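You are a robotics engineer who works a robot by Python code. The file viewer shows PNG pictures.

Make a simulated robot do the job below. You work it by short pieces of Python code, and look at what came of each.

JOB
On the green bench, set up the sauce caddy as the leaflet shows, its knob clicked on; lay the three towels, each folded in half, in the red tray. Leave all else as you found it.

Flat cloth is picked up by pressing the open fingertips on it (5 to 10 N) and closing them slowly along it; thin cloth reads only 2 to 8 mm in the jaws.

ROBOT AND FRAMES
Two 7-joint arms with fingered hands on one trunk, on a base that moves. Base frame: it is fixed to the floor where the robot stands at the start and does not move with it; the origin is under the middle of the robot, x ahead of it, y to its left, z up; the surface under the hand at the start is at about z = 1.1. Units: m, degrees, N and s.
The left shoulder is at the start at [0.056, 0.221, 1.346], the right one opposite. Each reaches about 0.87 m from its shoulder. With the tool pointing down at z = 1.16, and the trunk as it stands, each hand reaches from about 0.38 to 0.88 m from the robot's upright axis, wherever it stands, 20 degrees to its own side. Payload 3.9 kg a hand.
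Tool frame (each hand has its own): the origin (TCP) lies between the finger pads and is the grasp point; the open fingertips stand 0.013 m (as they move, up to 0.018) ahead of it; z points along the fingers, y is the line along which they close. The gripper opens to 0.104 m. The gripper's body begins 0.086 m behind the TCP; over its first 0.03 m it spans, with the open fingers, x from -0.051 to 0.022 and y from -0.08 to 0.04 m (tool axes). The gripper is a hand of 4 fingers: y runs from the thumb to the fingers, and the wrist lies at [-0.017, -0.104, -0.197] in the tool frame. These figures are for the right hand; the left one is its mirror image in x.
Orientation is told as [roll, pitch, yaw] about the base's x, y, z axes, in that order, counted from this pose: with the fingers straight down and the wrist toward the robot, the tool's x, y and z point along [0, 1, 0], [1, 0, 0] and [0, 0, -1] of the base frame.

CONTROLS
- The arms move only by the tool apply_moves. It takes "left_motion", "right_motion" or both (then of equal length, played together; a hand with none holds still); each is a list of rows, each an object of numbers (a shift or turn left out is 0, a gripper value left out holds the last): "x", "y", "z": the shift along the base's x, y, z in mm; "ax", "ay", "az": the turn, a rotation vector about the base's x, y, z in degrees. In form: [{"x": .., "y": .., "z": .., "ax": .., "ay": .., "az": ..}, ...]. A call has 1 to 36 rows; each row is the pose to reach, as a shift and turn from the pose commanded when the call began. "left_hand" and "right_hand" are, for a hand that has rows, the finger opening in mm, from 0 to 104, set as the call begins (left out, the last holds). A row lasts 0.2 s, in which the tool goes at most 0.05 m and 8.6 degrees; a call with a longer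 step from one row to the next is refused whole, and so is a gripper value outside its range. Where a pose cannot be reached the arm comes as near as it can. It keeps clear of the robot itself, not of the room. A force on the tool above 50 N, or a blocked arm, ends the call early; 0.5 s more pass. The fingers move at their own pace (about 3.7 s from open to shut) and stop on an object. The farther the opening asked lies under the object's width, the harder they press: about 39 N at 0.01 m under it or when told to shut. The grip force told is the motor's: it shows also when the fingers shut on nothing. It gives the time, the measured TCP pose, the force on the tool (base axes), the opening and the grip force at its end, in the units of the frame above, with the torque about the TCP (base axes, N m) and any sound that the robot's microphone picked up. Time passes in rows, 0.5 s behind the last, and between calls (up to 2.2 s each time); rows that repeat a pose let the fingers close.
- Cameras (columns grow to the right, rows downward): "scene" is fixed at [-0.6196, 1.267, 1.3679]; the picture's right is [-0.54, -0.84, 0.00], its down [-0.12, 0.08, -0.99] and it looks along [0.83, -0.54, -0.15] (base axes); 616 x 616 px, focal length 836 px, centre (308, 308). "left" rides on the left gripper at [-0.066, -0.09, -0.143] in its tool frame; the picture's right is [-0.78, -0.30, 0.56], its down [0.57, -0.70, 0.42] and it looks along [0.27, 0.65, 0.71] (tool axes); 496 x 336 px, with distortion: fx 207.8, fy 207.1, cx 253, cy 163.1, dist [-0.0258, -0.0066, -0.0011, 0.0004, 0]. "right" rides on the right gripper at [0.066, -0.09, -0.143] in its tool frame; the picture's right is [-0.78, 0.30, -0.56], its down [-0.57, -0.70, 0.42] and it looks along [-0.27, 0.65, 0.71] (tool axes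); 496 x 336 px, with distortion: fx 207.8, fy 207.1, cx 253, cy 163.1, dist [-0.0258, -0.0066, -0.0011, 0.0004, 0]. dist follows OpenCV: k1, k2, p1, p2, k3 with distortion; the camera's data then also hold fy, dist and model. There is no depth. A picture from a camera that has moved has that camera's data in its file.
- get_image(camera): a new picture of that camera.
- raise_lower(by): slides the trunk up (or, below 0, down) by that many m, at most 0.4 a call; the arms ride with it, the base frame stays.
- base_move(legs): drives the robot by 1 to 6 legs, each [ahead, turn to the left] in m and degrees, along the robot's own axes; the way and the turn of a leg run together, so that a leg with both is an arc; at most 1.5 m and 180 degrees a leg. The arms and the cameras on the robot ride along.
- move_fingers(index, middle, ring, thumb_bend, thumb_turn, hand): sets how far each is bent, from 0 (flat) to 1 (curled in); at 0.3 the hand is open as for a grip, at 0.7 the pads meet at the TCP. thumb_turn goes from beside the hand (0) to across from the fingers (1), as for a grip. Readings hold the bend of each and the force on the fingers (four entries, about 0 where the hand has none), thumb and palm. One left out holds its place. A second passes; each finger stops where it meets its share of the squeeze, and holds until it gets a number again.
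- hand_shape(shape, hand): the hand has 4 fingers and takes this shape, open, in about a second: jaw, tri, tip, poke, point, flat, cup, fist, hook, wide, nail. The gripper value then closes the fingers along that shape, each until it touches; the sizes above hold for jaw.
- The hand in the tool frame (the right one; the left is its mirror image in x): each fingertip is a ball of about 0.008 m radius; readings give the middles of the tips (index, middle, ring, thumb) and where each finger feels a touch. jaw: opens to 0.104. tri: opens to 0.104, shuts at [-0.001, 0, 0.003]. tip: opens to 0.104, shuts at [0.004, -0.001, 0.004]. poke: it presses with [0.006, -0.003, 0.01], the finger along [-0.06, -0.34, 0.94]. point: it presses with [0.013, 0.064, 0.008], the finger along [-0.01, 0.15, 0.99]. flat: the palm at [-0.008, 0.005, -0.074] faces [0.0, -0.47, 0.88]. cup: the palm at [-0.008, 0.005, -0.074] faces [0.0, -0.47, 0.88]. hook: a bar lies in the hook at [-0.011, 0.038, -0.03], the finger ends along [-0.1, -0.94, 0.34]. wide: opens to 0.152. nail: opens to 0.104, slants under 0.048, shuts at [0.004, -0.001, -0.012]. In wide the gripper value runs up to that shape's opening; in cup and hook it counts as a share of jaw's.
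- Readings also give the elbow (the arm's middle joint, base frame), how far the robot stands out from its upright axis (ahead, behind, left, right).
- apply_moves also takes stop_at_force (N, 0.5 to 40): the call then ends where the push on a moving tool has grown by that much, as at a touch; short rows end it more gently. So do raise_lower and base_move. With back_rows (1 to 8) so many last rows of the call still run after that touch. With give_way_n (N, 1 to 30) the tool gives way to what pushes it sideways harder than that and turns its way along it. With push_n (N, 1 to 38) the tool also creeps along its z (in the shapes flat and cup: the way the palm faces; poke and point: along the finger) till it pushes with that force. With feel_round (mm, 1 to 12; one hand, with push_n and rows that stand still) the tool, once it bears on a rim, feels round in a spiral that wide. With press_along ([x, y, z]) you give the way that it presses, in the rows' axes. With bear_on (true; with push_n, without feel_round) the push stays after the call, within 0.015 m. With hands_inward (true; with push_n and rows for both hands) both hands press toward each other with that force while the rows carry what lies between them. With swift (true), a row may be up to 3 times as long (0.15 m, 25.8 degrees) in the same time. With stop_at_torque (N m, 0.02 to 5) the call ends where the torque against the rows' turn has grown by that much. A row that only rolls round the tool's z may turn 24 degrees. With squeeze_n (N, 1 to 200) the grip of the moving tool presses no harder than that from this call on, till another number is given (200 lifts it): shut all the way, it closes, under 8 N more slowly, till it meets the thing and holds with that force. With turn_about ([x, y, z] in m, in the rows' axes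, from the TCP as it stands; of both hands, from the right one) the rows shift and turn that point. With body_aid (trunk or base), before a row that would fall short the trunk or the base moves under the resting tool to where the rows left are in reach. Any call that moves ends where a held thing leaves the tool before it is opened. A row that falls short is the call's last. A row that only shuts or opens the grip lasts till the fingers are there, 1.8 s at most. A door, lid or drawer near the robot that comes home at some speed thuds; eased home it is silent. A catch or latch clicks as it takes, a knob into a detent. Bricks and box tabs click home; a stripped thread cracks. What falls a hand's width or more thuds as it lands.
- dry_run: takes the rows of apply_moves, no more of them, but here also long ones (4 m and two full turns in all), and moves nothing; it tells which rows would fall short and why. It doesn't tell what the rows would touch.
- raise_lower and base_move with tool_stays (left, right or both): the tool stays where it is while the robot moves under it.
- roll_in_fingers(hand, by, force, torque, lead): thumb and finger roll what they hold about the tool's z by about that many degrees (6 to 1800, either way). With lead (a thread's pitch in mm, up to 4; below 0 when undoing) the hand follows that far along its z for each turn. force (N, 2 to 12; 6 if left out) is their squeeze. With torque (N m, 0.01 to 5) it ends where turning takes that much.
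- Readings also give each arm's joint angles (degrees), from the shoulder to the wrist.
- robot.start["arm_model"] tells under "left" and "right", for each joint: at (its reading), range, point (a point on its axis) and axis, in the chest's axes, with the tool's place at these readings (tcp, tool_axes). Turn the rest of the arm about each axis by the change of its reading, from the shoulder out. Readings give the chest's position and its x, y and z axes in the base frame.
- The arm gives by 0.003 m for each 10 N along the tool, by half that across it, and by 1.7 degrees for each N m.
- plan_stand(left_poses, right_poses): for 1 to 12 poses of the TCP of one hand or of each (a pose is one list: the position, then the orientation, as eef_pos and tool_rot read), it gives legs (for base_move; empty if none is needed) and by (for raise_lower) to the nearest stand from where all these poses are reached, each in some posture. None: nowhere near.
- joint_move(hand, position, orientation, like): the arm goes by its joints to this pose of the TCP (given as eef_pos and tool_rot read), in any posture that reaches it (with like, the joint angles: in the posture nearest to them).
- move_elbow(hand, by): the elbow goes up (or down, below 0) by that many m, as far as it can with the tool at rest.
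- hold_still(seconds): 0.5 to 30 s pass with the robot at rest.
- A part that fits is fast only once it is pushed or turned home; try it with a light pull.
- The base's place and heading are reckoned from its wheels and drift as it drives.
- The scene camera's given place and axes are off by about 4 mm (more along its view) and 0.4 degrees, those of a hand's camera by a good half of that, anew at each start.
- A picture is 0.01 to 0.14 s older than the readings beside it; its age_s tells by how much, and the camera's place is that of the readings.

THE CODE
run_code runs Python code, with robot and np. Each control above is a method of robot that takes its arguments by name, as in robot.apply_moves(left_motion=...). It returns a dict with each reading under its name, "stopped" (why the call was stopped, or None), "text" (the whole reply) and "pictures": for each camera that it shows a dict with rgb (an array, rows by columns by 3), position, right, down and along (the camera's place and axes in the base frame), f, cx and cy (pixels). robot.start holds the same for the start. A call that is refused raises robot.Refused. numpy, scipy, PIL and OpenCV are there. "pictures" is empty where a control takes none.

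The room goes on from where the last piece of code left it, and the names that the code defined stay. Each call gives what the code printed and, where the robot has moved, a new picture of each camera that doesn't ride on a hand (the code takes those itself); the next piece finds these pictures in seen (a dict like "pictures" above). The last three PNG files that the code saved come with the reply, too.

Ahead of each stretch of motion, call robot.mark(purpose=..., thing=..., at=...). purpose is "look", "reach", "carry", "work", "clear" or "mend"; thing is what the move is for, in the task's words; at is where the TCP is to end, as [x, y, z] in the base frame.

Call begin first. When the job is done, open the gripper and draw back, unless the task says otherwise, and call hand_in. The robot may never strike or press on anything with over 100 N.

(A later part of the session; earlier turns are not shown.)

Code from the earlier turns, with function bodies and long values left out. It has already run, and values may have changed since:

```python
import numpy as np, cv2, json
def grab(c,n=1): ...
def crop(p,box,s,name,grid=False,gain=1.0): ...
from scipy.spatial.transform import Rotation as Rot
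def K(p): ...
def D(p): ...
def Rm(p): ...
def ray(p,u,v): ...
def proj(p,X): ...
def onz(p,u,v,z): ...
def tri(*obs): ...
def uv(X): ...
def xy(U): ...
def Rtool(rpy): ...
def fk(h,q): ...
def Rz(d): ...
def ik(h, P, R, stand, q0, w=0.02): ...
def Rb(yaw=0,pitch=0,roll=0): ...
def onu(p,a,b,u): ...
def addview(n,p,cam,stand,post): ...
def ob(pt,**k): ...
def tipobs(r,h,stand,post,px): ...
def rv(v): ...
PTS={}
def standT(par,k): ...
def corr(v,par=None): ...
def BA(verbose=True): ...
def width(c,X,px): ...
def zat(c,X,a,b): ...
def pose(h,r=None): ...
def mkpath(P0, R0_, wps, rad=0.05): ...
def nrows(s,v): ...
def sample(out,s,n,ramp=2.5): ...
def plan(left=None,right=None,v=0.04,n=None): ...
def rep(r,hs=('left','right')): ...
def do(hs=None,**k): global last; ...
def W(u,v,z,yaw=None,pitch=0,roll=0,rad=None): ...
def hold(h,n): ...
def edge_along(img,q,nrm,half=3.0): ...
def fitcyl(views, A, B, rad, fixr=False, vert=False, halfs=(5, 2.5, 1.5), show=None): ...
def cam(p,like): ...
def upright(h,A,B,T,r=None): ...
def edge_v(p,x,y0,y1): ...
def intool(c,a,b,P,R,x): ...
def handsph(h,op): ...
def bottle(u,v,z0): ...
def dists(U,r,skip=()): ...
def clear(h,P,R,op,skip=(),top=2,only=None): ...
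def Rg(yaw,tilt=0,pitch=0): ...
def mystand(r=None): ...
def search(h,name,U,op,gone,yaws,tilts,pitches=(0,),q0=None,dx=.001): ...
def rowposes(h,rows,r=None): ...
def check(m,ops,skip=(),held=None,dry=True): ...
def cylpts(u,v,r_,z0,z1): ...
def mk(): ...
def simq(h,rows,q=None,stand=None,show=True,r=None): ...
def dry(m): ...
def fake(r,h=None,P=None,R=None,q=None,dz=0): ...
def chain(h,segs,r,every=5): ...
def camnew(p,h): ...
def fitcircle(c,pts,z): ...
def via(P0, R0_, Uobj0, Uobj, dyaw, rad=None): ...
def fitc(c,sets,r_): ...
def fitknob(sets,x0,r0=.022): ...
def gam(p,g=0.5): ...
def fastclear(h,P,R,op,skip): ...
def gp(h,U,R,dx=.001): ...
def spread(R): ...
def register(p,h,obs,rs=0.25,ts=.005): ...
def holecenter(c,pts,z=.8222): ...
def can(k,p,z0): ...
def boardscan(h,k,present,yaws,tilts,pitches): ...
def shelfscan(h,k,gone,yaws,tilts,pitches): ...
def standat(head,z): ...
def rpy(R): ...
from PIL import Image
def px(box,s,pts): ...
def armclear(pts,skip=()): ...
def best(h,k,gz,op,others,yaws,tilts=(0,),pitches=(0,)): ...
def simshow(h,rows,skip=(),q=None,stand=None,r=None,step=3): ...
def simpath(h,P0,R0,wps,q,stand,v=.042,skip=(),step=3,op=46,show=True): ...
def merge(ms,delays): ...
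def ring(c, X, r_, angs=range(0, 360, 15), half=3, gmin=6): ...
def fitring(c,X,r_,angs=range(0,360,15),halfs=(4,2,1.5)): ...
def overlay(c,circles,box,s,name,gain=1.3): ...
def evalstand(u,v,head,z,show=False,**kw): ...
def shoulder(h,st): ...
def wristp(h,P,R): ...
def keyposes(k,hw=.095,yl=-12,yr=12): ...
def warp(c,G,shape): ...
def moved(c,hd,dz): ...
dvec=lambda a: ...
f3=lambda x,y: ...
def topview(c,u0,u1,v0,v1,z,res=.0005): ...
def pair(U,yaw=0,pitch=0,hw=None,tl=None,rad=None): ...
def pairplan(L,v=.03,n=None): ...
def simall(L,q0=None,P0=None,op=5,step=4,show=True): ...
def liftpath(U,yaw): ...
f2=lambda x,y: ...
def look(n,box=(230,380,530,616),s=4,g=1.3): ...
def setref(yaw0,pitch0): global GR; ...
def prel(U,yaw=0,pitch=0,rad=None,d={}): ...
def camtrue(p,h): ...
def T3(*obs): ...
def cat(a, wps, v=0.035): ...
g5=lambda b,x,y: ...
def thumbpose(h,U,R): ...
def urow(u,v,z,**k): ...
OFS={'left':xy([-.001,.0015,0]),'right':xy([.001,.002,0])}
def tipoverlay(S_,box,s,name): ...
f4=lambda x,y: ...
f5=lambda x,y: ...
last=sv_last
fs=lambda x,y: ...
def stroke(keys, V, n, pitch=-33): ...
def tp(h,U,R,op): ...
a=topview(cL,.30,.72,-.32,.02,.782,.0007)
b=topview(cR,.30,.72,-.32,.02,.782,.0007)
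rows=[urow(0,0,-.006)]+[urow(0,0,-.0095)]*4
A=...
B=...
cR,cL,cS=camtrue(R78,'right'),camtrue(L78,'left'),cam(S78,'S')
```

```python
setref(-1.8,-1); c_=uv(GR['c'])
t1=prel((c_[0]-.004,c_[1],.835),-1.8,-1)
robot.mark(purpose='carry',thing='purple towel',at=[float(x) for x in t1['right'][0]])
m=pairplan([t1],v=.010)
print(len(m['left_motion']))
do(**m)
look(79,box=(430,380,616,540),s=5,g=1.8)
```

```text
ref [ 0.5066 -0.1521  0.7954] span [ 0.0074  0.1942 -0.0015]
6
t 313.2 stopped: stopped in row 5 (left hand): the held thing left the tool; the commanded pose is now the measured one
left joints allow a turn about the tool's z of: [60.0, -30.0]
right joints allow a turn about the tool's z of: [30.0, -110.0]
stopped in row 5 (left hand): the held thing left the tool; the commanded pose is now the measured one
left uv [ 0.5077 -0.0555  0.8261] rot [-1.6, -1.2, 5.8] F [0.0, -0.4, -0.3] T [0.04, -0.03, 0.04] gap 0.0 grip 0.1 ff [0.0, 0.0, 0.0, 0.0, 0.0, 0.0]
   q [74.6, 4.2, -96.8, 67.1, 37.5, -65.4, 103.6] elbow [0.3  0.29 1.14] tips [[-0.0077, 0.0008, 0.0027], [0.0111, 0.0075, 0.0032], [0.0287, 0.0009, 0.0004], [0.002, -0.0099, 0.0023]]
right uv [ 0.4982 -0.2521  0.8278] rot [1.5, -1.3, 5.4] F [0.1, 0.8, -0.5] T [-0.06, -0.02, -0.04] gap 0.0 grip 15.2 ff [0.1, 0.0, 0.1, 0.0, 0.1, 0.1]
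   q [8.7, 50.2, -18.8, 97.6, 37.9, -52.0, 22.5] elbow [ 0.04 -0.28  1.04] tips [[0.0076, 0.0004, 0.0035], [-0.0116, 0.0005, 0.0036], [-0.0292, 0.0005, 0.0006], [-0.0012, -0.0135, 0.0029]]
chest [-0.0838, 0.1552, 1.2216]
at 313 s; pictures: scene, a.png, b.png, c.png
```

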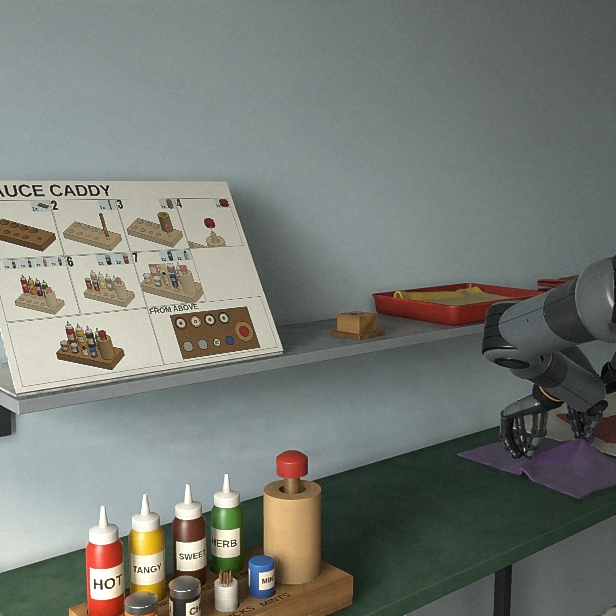

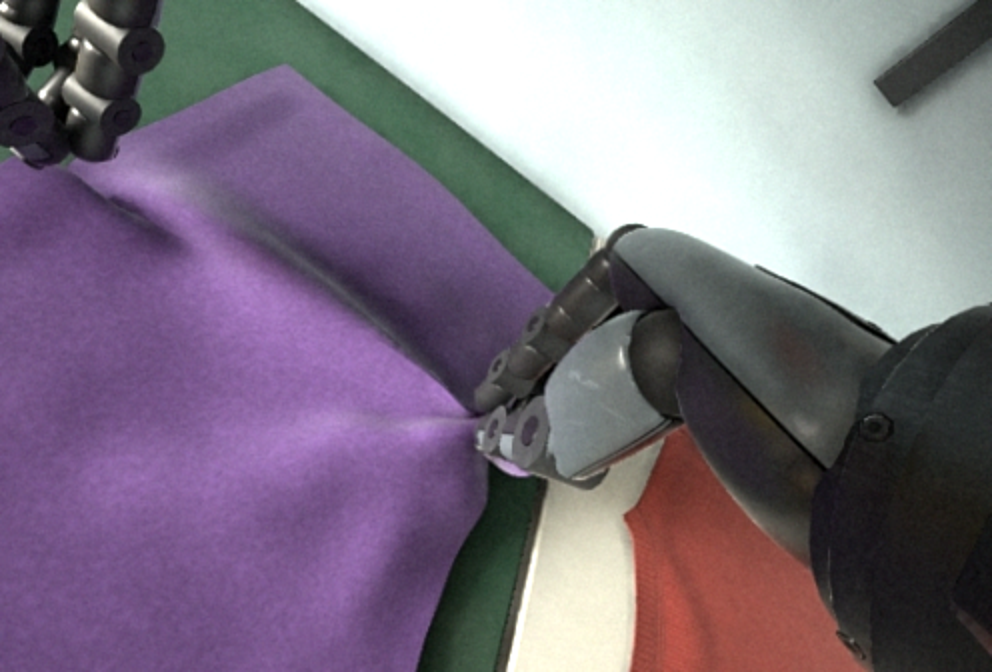

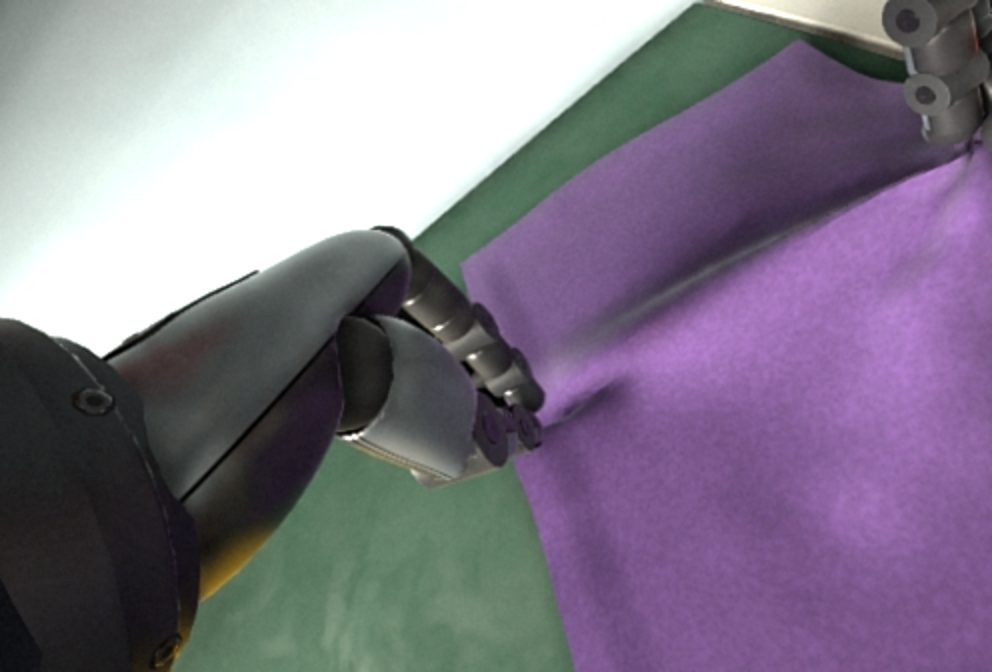

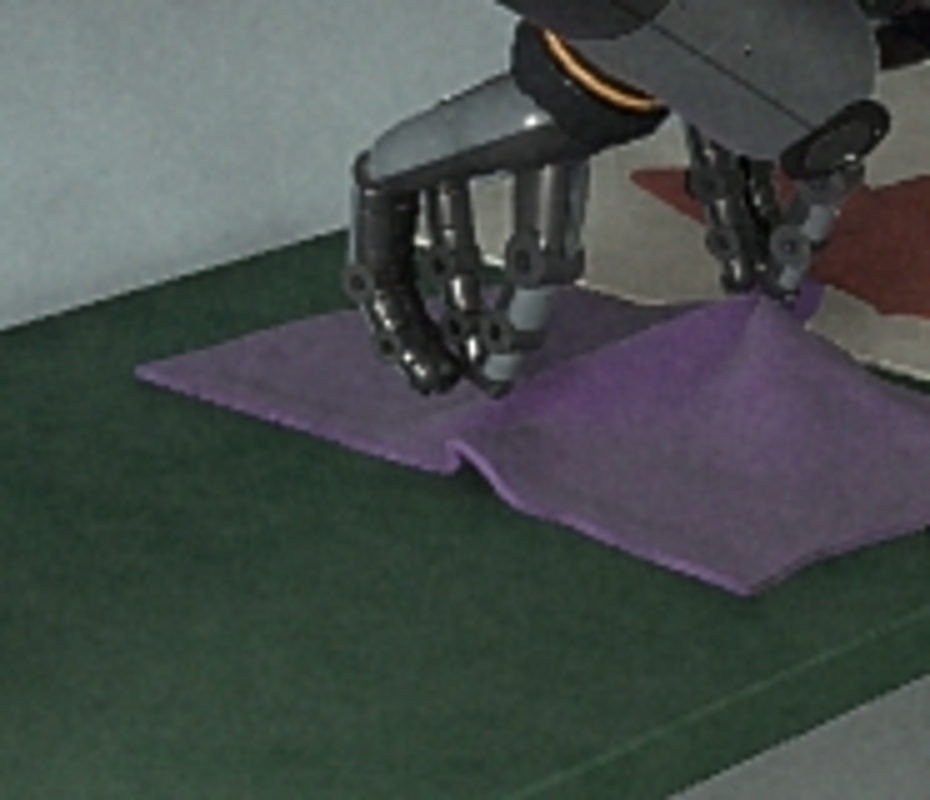

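```python
cR,cL,cS=camtrue(R79,'right'),camtrue(L79,'left'),cam(S79,'S')
crop(S79,(450,435,600,510),8,'c.png',gain=2.2,grid=10)
crop(L79,(220,110,350,250),7,'b.png',gain=2.2,grid=10); crop(R79,(0,50,130,150),8,'a.png',gain=2.0,grid=10)
print('FL',T3((cR,f2(286,65)),(cL,f2(461,263)),(cS,(430+136/5-.5,380+372/5-.5))))
print('FR',uv(onz(cL,*f2(803,40),.782)).round(4),'NL',uv(onz(cS,430+748/5-.5,380+590/5-.5,.783)).round(4))
```

```text
FL (array([ 0.6717, -0.0411,  0.7813]), [2.5, 3.0, 0.7])
FR [ 0.6361 -0.2983  0.782 ] NL [ 0.3551 -0.0088  0.783 ]
at 313 s; pictures: c.png, b.png, a.png
```

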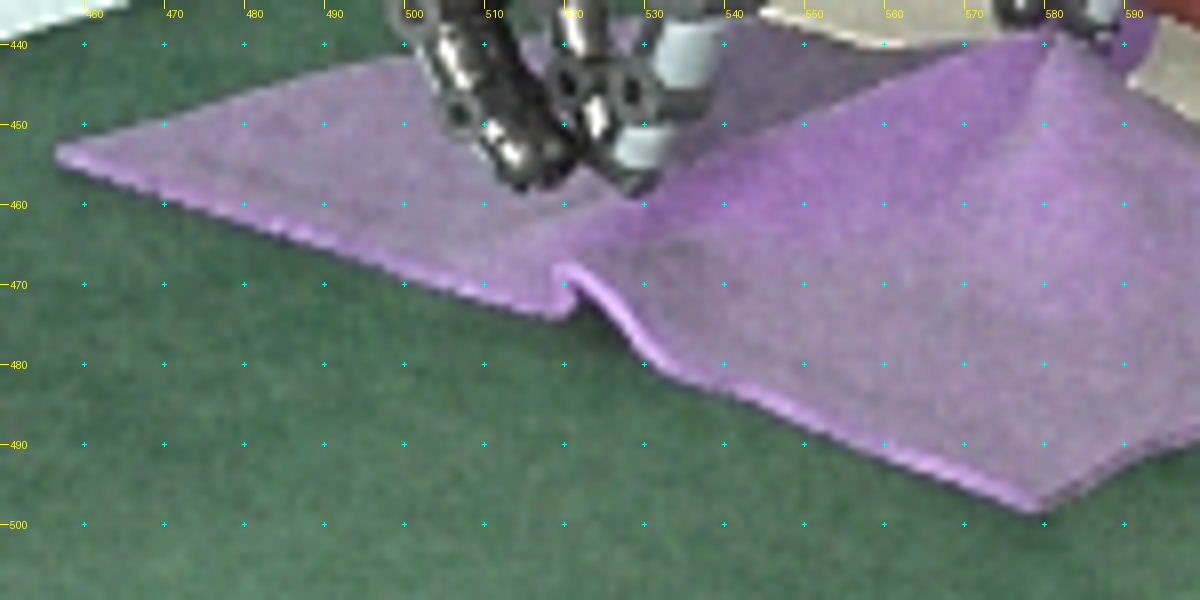

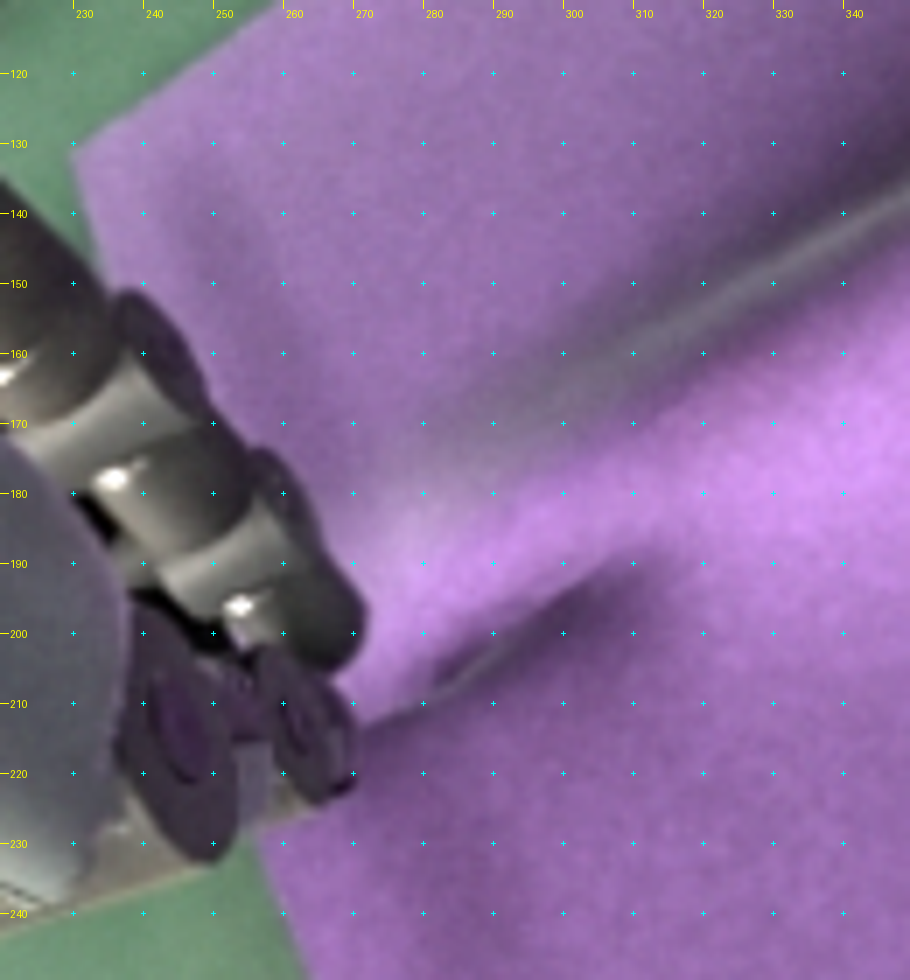

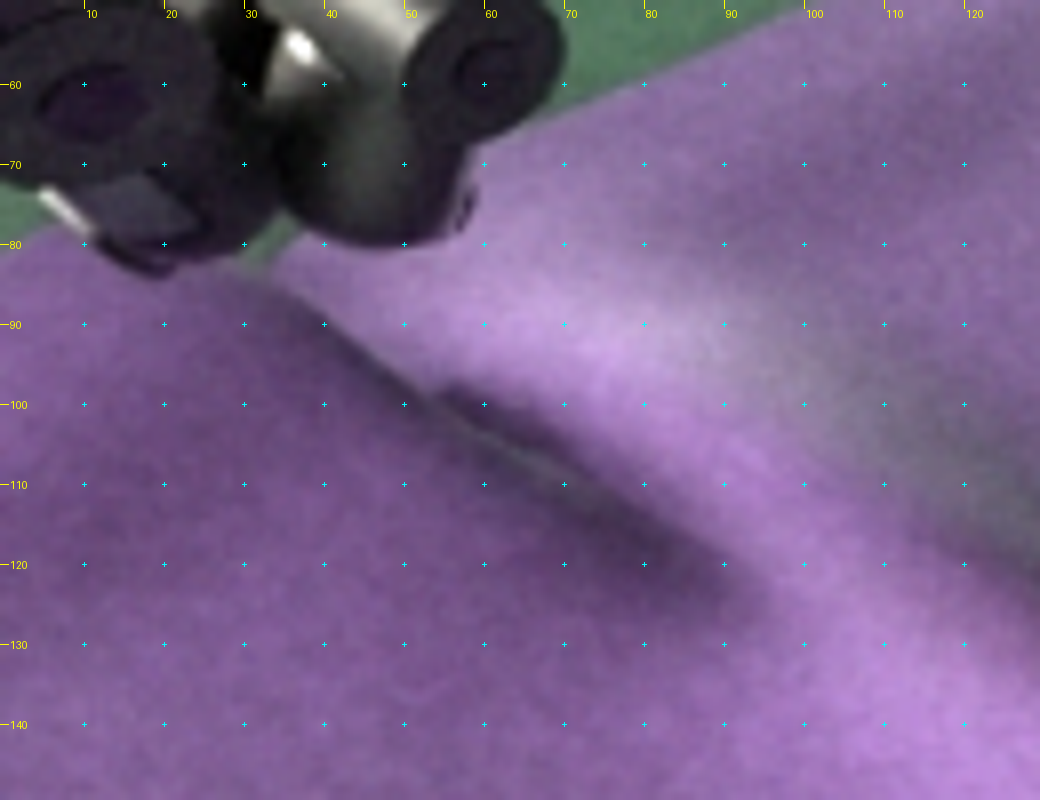

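```python
FL=uv(onz(cS,457,453.7,.7805)); VA=uv(onz(cS,519.3,473.3,.7805)); NB=uv(onz(cS,533,480.5,.7805)); NL=uv(onz(cS,579.3,497.8,.7805))
print('FL',FL.round(4),'valley',VA.round(4),'near base',NB.round(4),'NL',NL.round(4))
for z in (.790,.794,.798): print(z,'apex',uv(onz(cS,520.5,468,z)).round(4),'R',uv(onz(cR,32,84,z)).round(4),'L crease',uv(onz(cL,272,213,z)).round(4),uv(onz(cL,290,203,z)).round(4))
print(T3((cS,(520.5,468)),(cR,(31,84))))
print('flat', uv(onz(cam(S77,'S'),430+97/5-.5,380+376/5-.5,.7805)).round(4), uv(onz(cam(S77,'S'),430+797/5-.5,380+605/5-.5,.7805)).round(4))
a=topview(cL,.38,.70,-.32,.02,.79,.0006); b=topview(cR,.38,.70,-.32,.02,.79,.0006)
Image.fromarray(np.clip(np.hstack([a,b])*2.,0,255).astype(np.uint8)).save('a.png')
```

```text
FL [ 0.6706 -0.0412  0.7805] valley [ 0.5093 -0.0402  0.7805] near base [ 0.4671 -0.026   0.7805] NL [ 0.3574 -0.0136  0.7805]
0.79 apex [ 0.5108 -0.0458  0.79  ] R [ 0.5079 -0.0434  0.79  ] L crease [ 0.5136 -0.0525  0.79  ] [ 0.5119 -0.0736  0.79  ]
0.794 apex [ 0.5042 -0.0361  0.794 ] R [ 0.5056 -0.0464  0.794 ] L crease [ 0.5114 -0.0538  0.794 ] [ 0.5097 -0.0744  0.794 ]
0.798 apex [ 0.4976 -0.0264  0.798 ] R [ 0.5033 -0.0494  0.798 ] L crease [ 0.5092 -0.0552  0.798 ] [ 0.5075 -0.0753  0.798 ]
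(array([ 0.508 , -0.0429,  0.7907]), [0.5, 1.1])
flat [ 0.6776 -0.0225  0.7805] [ 0.3385 -0.0151  0.7805]
at 313 s; pictures: a.png
```

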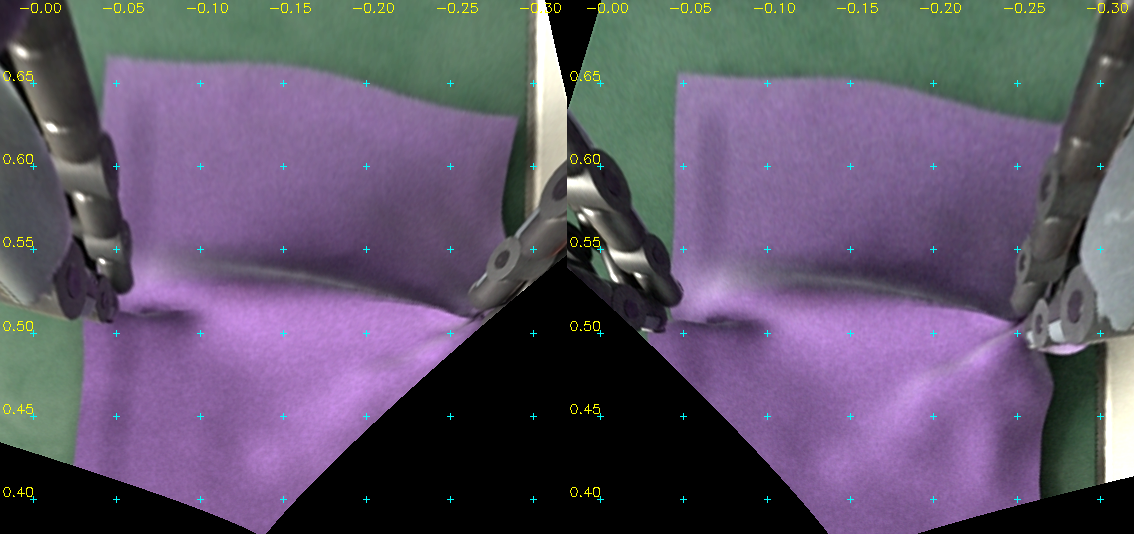

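```python
Rl=Rg(-1,-1.5,-0.2); Pl=xy([.512,-.064,.800])-OFS['left']
robot.mark(purpose='mend',thing='purple towel',at=[float(x) for x in Pl+[0,0,-.005]])
m=plan(left=[(Pl+[0,0,.022],Rl,.006),(Pl,Rl)],n=7)
check(m,{'left':34},('bench',),dry=False)
do(**m,left_hand=34)
look(80,box=(450,420,600,510),s=7,g=1.8)
P,R=pose('left'); print([uv(P+OFS['left']+R@np.array(t)).round(4).tolist() for t in last['left_fingertips']])
```

```text
left 7 rows; clearance []
hand-hand min 0.014
t 315.0 stopped: None
left joints allow a turn about the tool's z of: [60.0, -20.0]
left uv [ 0.5134 -0.0659  0.8001] rot [-1.5, -0.4, 6.4] F [-0.3, -0.2, 0.6] T [0.02, 0.01, 0.03] gap 0.033 grip 0.1 ff [0.1, 0.0, 0.0, 0.0, 0.0, 0.0]
   q [72.5, -1.7, -97.8, 56.7, 38.6, -61.7, 101.5] elbow [0.29 0.26 1.12] tips [[-0.0091, 0.0249, 0.0047], [0.0107, 0.0254, 0.003], [0.0318, 0.025, 0.0003], [0.0003, -0.026, 0.0031]]
chest [-0.0837, 0.1551, 1.2216]
[[0.5372, -0.074, 0.7958], [0.538, -0.0542, 0.797], [0.538, -0.033, 0.7991], [0.4864, -0.0637, 0.7968]]
at 315 s; pictures: scene, a.png, b.png, c.png
```

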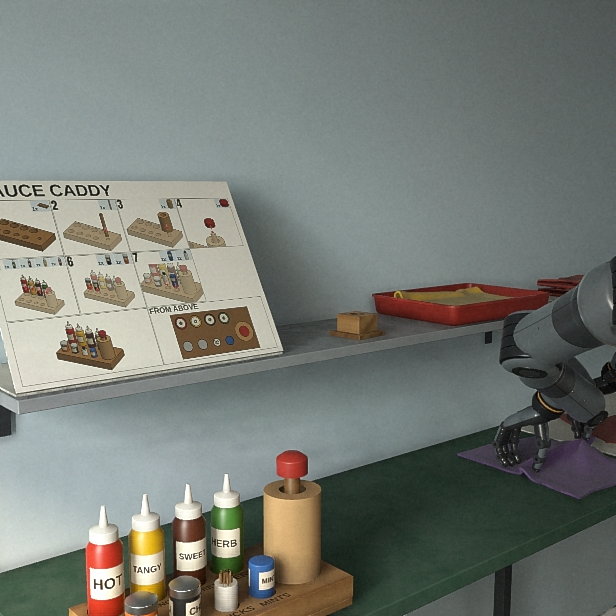

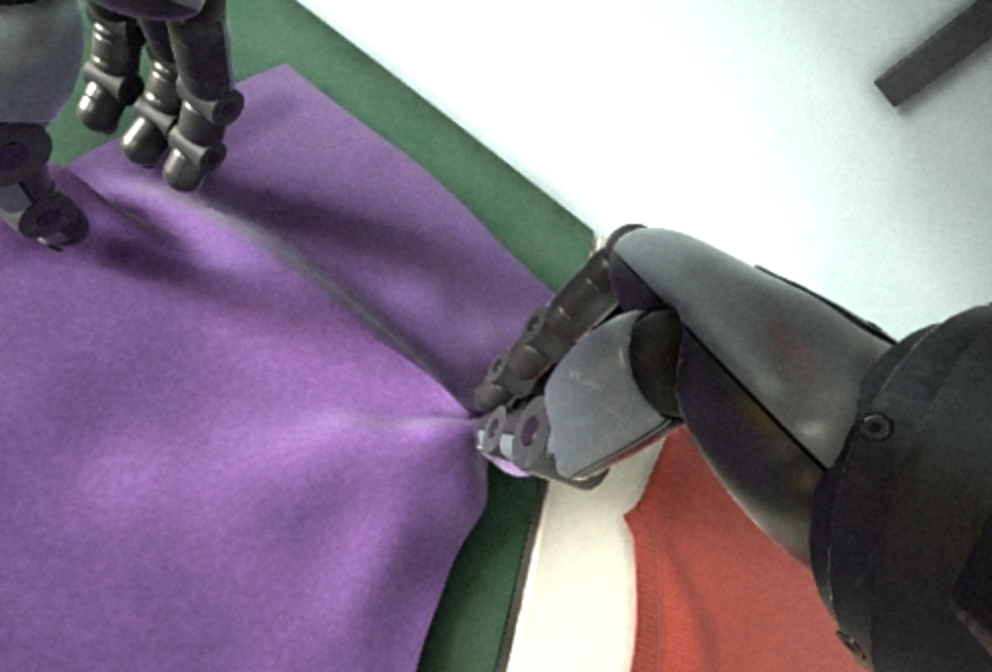

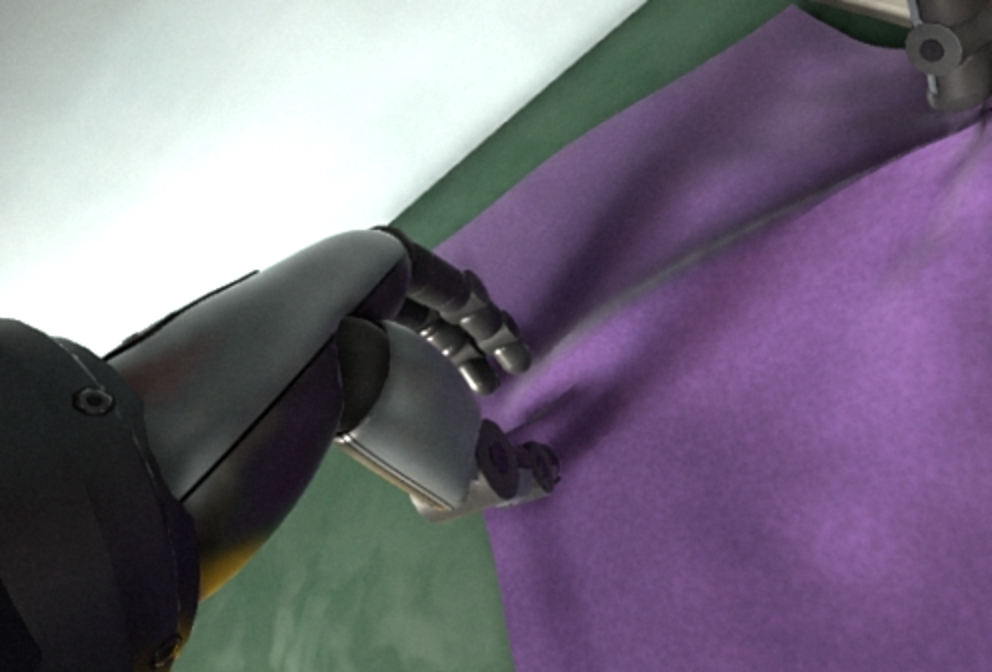

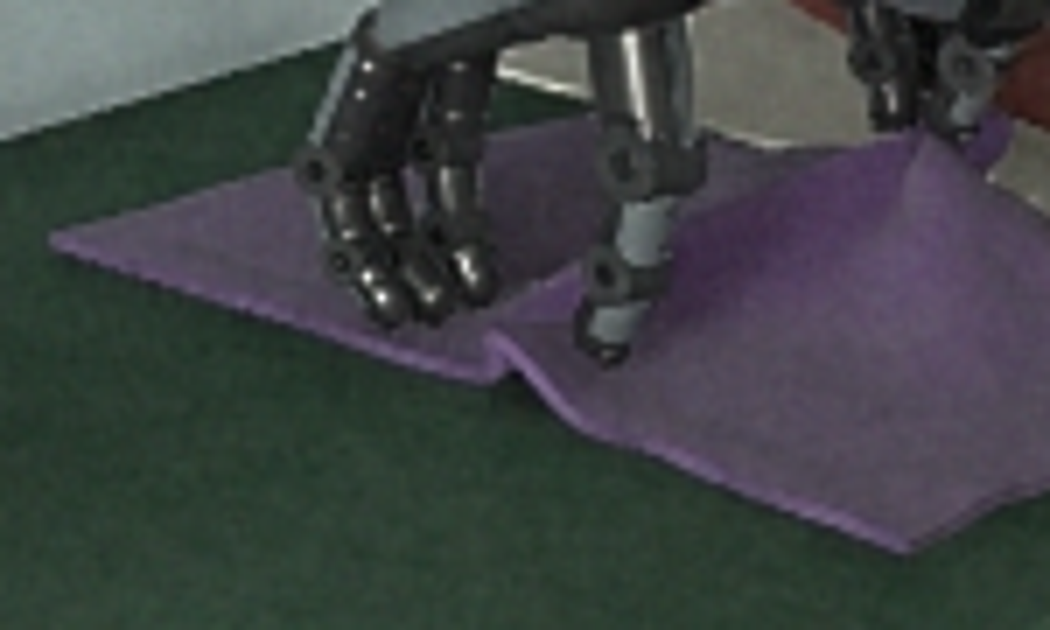

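```python
do(left_motion=[urow(0,0,-.004)]+[urow(0,0,-.005)]*2,push_n=5,squeeze_n=15)
do(**hold('left',2),left_hand=0,push_n=5,squeeze_n=15)
look(81,box=(450,420,600,510),s=7,g=1.8)
P,R=pose('left'); print([uv(P+OFS['left']+R@np.array(t)).round(4).tolist() for t in last['left_fingertips']])
```

```text
t 315.9 stopped: None
left joints allow a turn about the tool's z of: [60.0, -10.0]
left uv [ 0.5137 -0.0657  0.7956] rot [-1.5, -0.6, 6.3] F [0.0, 0.5, 7.4] T [0.05, -0.06, 0.06] gap 0.0338 grip 0.0 ff [0.1, 0.0, 0.1, 0.0, 0.0, 0.0]
   q [71.9, -2.5, -98.1, 55.2, 38.1, -61.0, 101.4] elbow [0.28 0.26 1.12] tips [[-0.0091, 0.0249, 0.0047], [0.0106, 0.0251, 0.0034], [0.0318, 0.025, 0.0003], [0.0003, -0.026, 0.0031]]
chest [-0.0848, 0.1556, 1.2215]
t 318.2 stopped: None
left joints allow a turn about the tool's z of: [60.0, -20.0]
left uv [ 0.5131 -0.0665  0.7963] rot [-1.6, -0.6, 6.3] F [0.3, -0.1, 4.5] T [0.01, -0.03, 0.07] gap 0.0055 grip 14.9 ff [0.0, 0.0, 0.0, 0.0, 0.0, 0.1]
   q [71.9, -2.4, -98.0, 55.5, 38.0, -61.2, 101.5] elbow [0.28 0.26 1.12] tips [[-0.0071, 0.0077, 0.0053], [0.0116, 0.0184, 0.0021], [0.0303, 0.0084, -0.0006], [0.0006, -0.0077, 0.0029]]
chest [-0.0845, 0.1553, 1.2215]
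[[0.5197, -0.0724, 0.7913], [0.5307, -0.0539, 0.7941], [0.5211, -0.0349, 0.7961], [0.5044, -0.0644, 0.7933]]
at 318 s; pictures: scene, a.png, b.png, c.png
```

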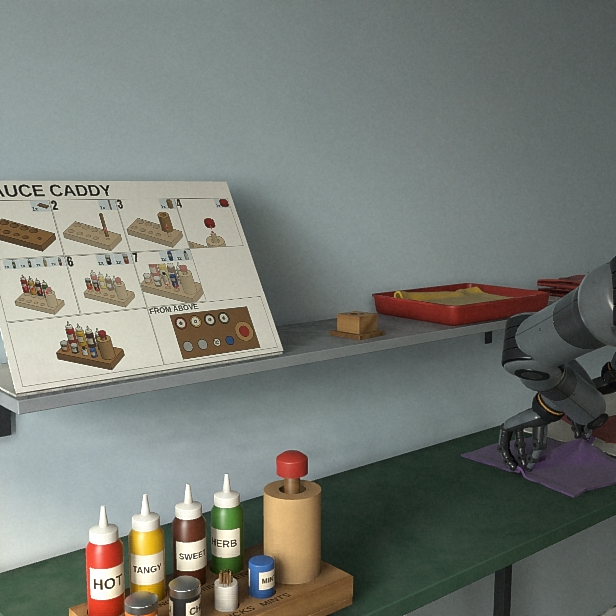

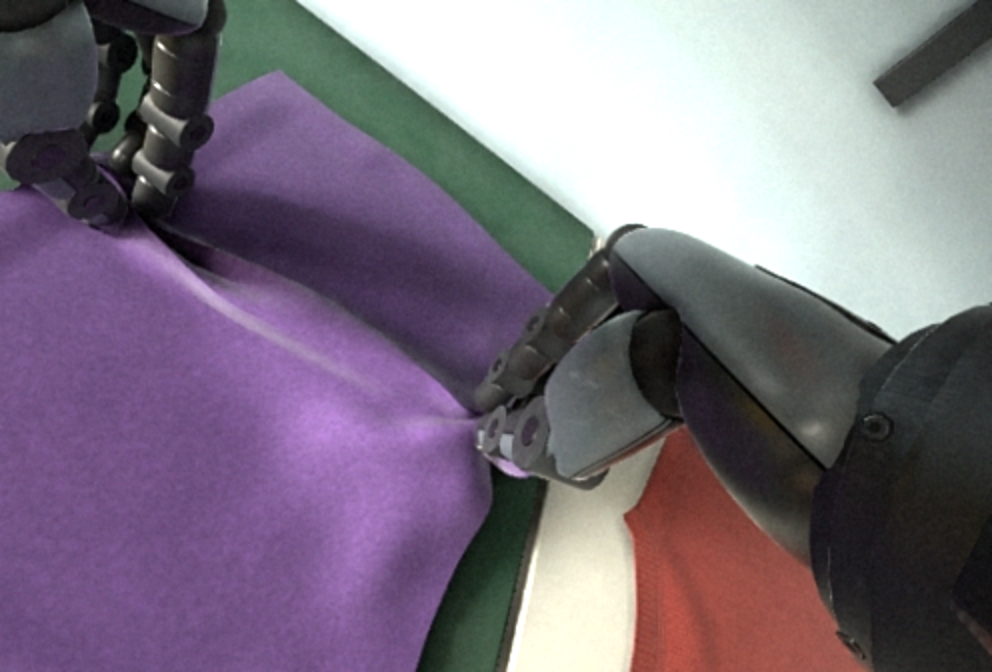

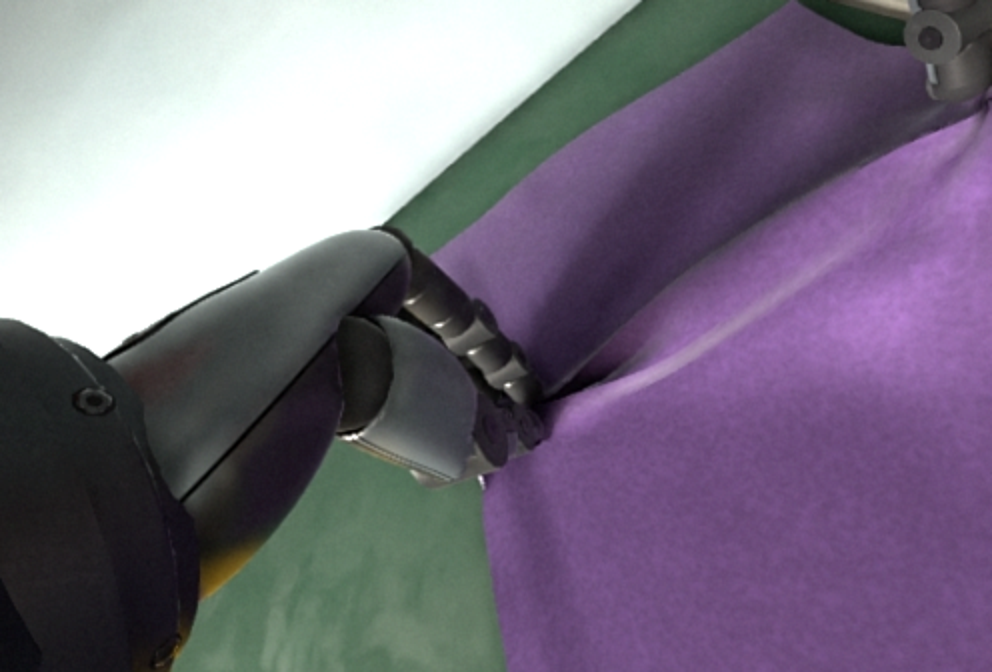

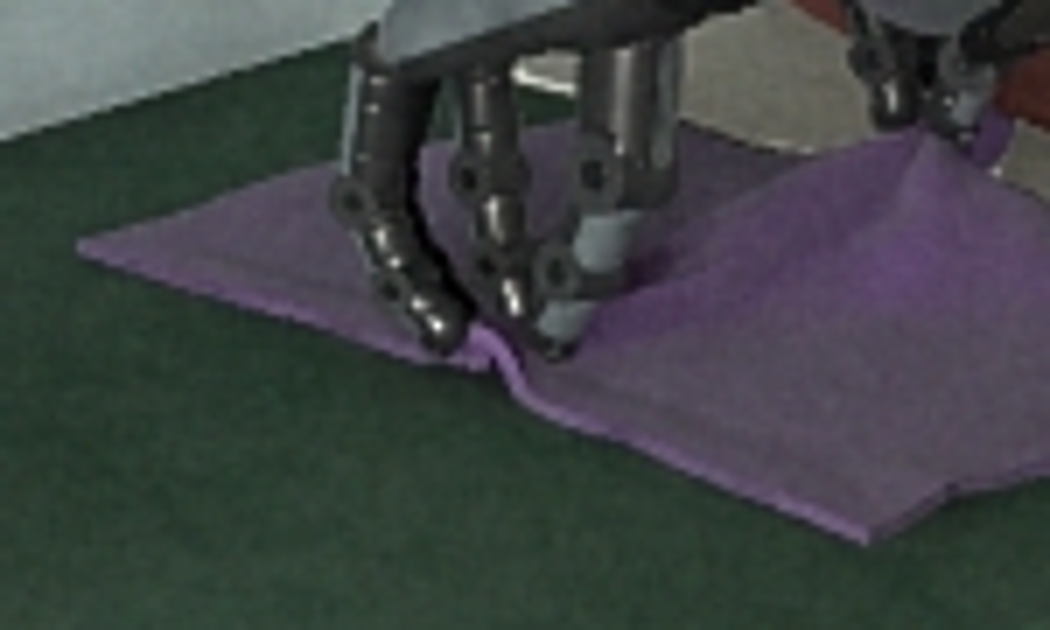

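```python
PRr,RRr=pose('right'); ur=uv(PRr)
GR={'right':(PRr,RRr),'left':(xy([ur[0]+.0075,-.0640,ur[2]]),Rg(-1.4,-1.5,-1))}
GR['c']=(GR['left'][0]+OFS['left']+GR['right'][0]+OFS['right'])/2; GR['R']=Rg(-1.8,0,-1); c_=uv(GR['c']); print(c_)
t1=prel((c_[0]-.003,c_[1],.85),-1.8,-1,rad=.015); t2=prel((.455,-.125,.99),-1,-4)
robot.mark(purpose='carry',thing='purple towel',at=[float(x) for x in t2['right'][0]])
a=plan(left=[t1['left'][:2]],right=[t1['right'][:2]],n=6)
m=cat(a,[t2],v=.025)
check(m,{'left':5,'right':5},('bench',),dry=False)
do(**m)
look(82,box=(430,300,616,540),s=4,g=1.6)
```

```text
[ 0.5018 -0.1562  0.8279]
left 15 rows; clearance []
right 15 rows; clearance []
hand-hand min 0.013
t 321.8 stopped: None
left joints allow a turn about the tool's z of: [160.0, -50.0]
right joints allow a turn about the tool's z of: [30.0, -210.0]
left uv [ 0.4571 -0.0324  0.9876] rot [-1.4, -3.4, 7.0] F [0.3, -1.2, -0.2] T [-0.03, 0.01, 0.01] gap 0.0021 grip 14.8 ff [0.0, 0.0, 0.1, 0.1, 0.0, 0.0]
   q [83.7, 19.2, -84.1, 99.0, 42.9, -87.8, 105.8] elbow [0.33 0.34 1.2 ] tips [[-0.0069, 0.0081, 0.0063], [0.0107, 0.0174, 0.0013], [0.0299, 0.005, -0.0009], [0.0013, -0.0068, 0.0026]]
right uv [ 0.4529 -0.2211  0.9902] rot [1.4, -4.2, 6.1] F [0.1, 1.2, 0.0] T [0.01, 0.02, -0.01] gap 0.0 grip 15.0 ff [0.0, 0.1, 0.0, 0.1, 0.0, 0.0]
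   q [2.2, 60.9, -2.7, 124.2, 46.2, -68.8, 30.5] elbow [ 0.01 -0.32  1.08] tips [[0.007, 0.0019, 0.0028], [-0.0116, 0.0005, 0.0036], [-0.0292, 0.0005, 0.0006], [-0.0002, -0.0141, 0.0016]]
chest [-0.0838, 0.155, 1.2199]
at 322 s; pictures: scene, a.png, b.png, c.png
```

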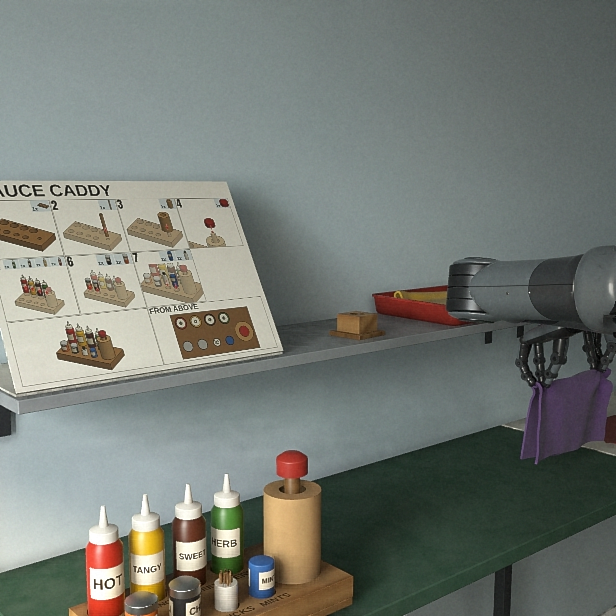

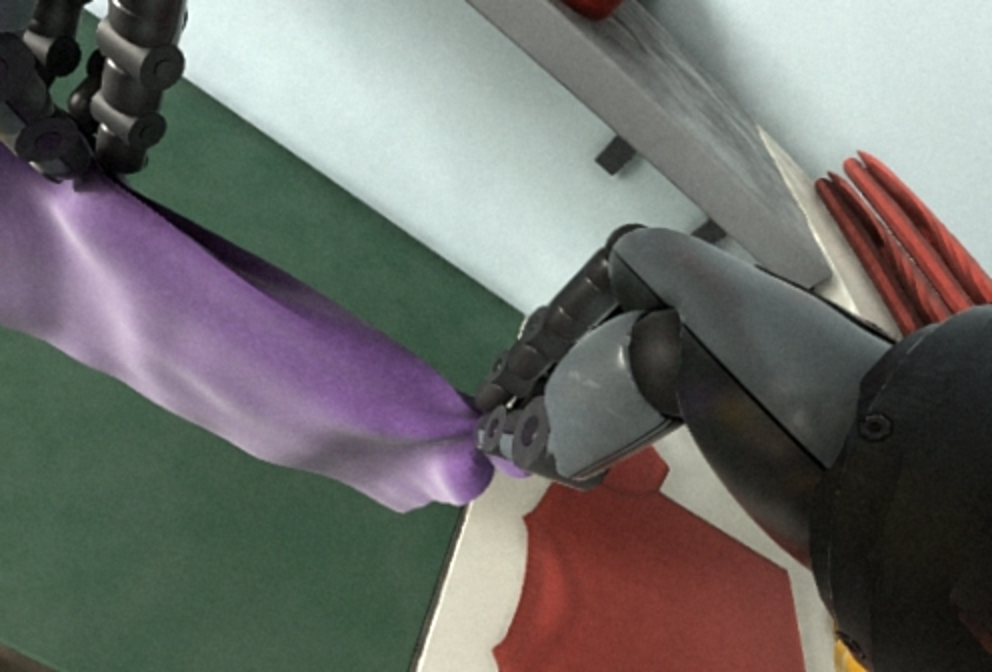

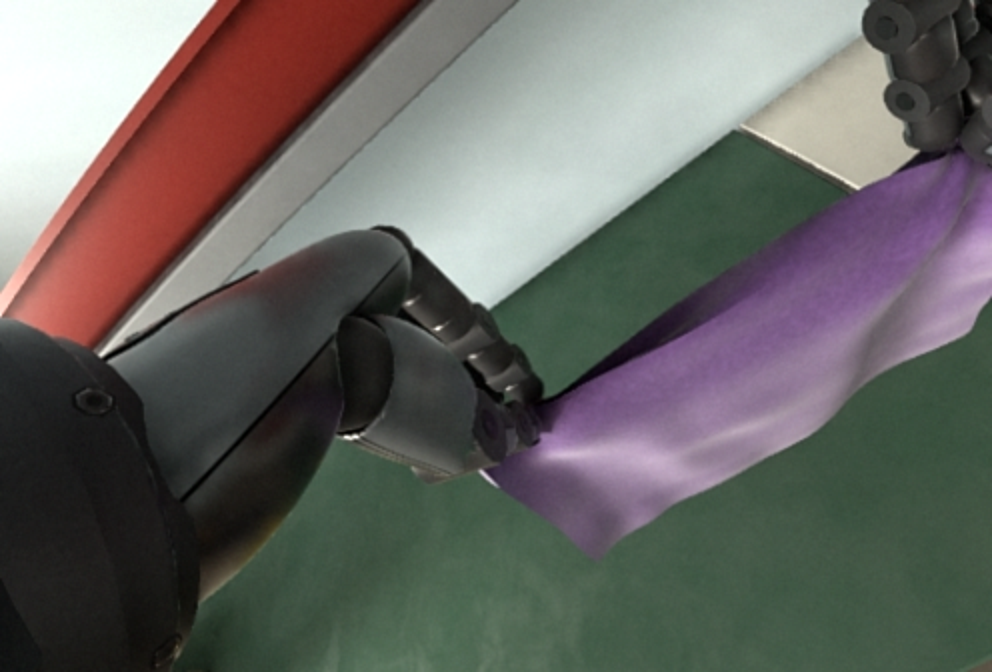

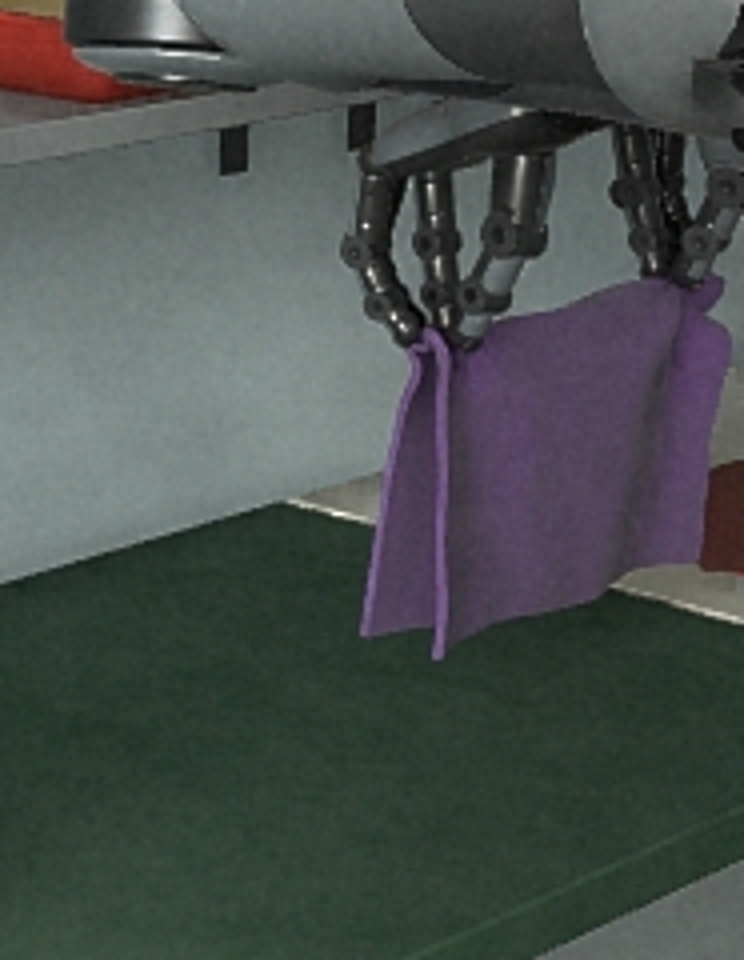

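```python
P,R=GR['left']; GR['left']=(P+xy([0,-.0015,0]),R); P,R=GR['right']; GR['right']=(P+xy([0,.0015,0]),R)
Lc=[prel((.452,-.06,1.15),0,-12,rad=.06),prel((.470,-.02,1.350),0,-30,rad=.05),prel((.556,-.012,1.350),0,-33)]
m=pairplan(Lc,v=.03)
check(m,{'left':5,'right':5},('bench',))
for h in ('left','right'): simshow(h,m[h+'_motion'])
for P,R in rowposes('left',m['left_motion']): print(uv(P).round(3),end=' ')
```

```text
left 17 rows; clearance [(3, 22.2, 'trayF', 'middle'), (4, 24.2, 'trayF', 'middle')]
right 17 rows; clearance []
hand-hand min 0.01
every row is in reach
    (0, [84, 20, -84, 100, 43, -88, 106], np.float64(0.0), [0.33, 0.34, 1.21], (138, 'trayF'), [0.457, -0.03, 0.993])
    (3, [88, 27, -79, 110, 46, -94, 105], np.float64(0.0), [0.34, 0.37, 1.24], (170, 'trayF'), [0.455, -0.001, 1.068])
    (6, [93, 35, -72, 116, 49, -100, 102], np.float64(0.0), [0.33, 0.4, 1.28], (214, 'shelf'), [0.455, 0.029, 1.155])
    (9, [98, 39, -66, 118, 50, -103, 97], np.float64(0.0), [0.32, 0.41, 1.32], (243, 'shelf'), [0.461, 0.05, 1.245])
    (12, [103, 42, -62, 115, 47, -104, 90], np.float64(0.0), [0.31, 0.42, 1.34], (270, 'shelf'), [0.477, 0.068, 1.333])
    (15, [101, 43, -64, 105, 41, -93, 83], np.float64(0.0), [0.31, 0.43, 1.34], (264, 'shelf'), [0.551, 0.078, 1.35])
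    (16, [101, 43, -64, 104, 40, -92, 83], np.float64(0.0), [0.31, 0.43, 1.34], (263, 'shelf'), [0.557, 0.079, 1.35])
   worst arm ((138, 'trayF'), 0) max err 0.0
    (0, [3, 61, -3, 125, 46, -69, 31], np.float64(0.0), [0.01, -0.32, 1.08], (128, 'shelf2'), [0.453, -0.219, 0.996])
    (3, [8, 65, 0, 131, 50, -75, 37], np.float64(0.0), [0.02, -0.33, 1.1], (184, 'shelf2'), [0.452, -0.188, 1.07])
    (6, [17, 73, 2, 135, 57, -77, 44], np.float64(0.0), [0.05, -0.34, 1.15], (236, 'trayF'), [0.453, -0.156, 1.156])
    (9, [29, 80, 1, 134, 61, -76, 49], np.float64(0.0), [0.06, -0.35, 1.2], (291, 'aprons'), [0.46, -0.135, 1.245])
    (12, [47, 80, -7, 130, 61, -78, 51], np.float64(0.0), [0.1, -0.34, 1.23], (308, 'aprons'), [0.475, -0.117, 1.333])
    (15, [60, 70, -22, 117, 50, -74, 48], np.float64(0.0), [0.16, -0.31, 1.23], (262, 'aprons'), [0.549, -0.107, 1.35])
    (16, [60, 70, -22, 116, 50, -73, 48], np.float64(0.0), [0.16, -0.31, 1.23], (259, 'aprons'), [0.555, -0.106, 1.35])
   worst arm ((128, 'shelf2'), 0) max err 0.0
[ 0.457 -0.03   0.993] [ 0.457 -0.024  1.011] [ 0.456 -0.012  1.039] [ 0.455 -0.001  1.068] [0.454 0.01  1.097] [0.454 0.02  1.126] [0.455 0.029 1.155] [0.456 0.037 1.185] [0.459 0.044 1.215] [0.461 0.05  1.245] [0.464 0.056 1.275] [0.467 0.062 1.305] [0.477 0.068 1.333] [0.502 0.073 1.349] [0.532 0.076 1.35 ] [0.551 0.078 1.35 ] [0.557 0.079 1.35 ]
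at 324 s; pictures: scene
```

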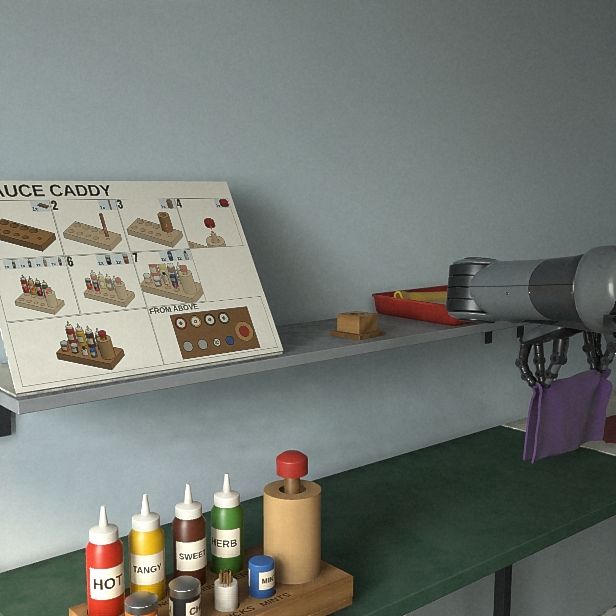

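```python
for h,s in (('left',-1.2),('right',1.2)):
    P,R=GR[h]; GR[h]=(P,R@Rg(0).T@Rg(0,s))
print([np.round(Rot.from_matrix(GR[h][1]@Rg(0).T).as_rotvec(degrees=True),1) for h in GR if h in('left','right')])
Lc=[prel((.452,-.06,1.15),0,-12,rad=.06),prel((.470,-.02,1.350),0,-30,rad=.05),prel((.556,-.012,1.350),0,-33)]
m=pairplan(Lc,v=.03)
check(m,{'left':5,'right':5},('bench',),dry=False)
```

```text
[array([ 2.8, -1. , -1.9]), array([-2.6, -1.3, -1.4])]
left 17 rows; clearance [(3, 22.2, 'trayF', 'middle'), (4, 24.2, 'trayF', 'middle')]
right 17 rows; clearance []
hand-hand min 0.013
at 324 s; pictures: none, as the robot has not moved
```

```python
robot.mark(purpose='carry',thing='purple towel',at=[float(x) for x in Lc[-1]['right'][0]])
do(**m)
look(83,box=(350,150,616,350),s=4,g=1.6)
```

```text
t 328.2 stopped: None
left joints allow a turn about the tool's z of: [160.0, -50.0]
right joints allow a turn about the tool's z of: [40.0, -200.0]
left uv [0.5572 0.0794 1.3499] rot [-2.7, -33.1, 7.7] F [0.3, -0.6, -0.7] T [0.02, -0.03, 0.06] gap 0.0021 grip 14.9 ff [0.0, 0.0, 0.0, 0.0, 0.0, 0.1]
   q [102.2, 44.3, -66.1, 104.7, 41.3, -90.4, 84.3] elbow [0.31 0.43 1.34] tips [[-0.0069, 0.0081, 0.0063], [0.0112, 0.0163, 0.0022], [0.0299, 0.005, -0.0009], [0.0023, -0.006, 0.002]]
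right uv [ 0.5552 -0.1064  1.3501] rot [2.7, -33.3, 7.5] F [0.1, 0.3, -0.1] T [-0.03, 0.03, -0.01] gap 0.0 grip 14.6 ff [0.1, 0.1, 0.0, 0.1, 0.0, 0.0]
   q [57.2, 63.6, -16.7, 115.7, 47.4, -76.8, 44.3] elbow [ 0.18 -0.3   1.21] tips [[0.0066, 0.0005, 0.0049], [-0.0106, 0.0002, 0.0045], [-0.0292, 0.0005, 0.0006], [0.0001, -0.0132, 0.0018]]
chest [-0.0837, 0.155, 1.2215]
at 328 s; pictures: scene, a.png, b.png, c.png
```

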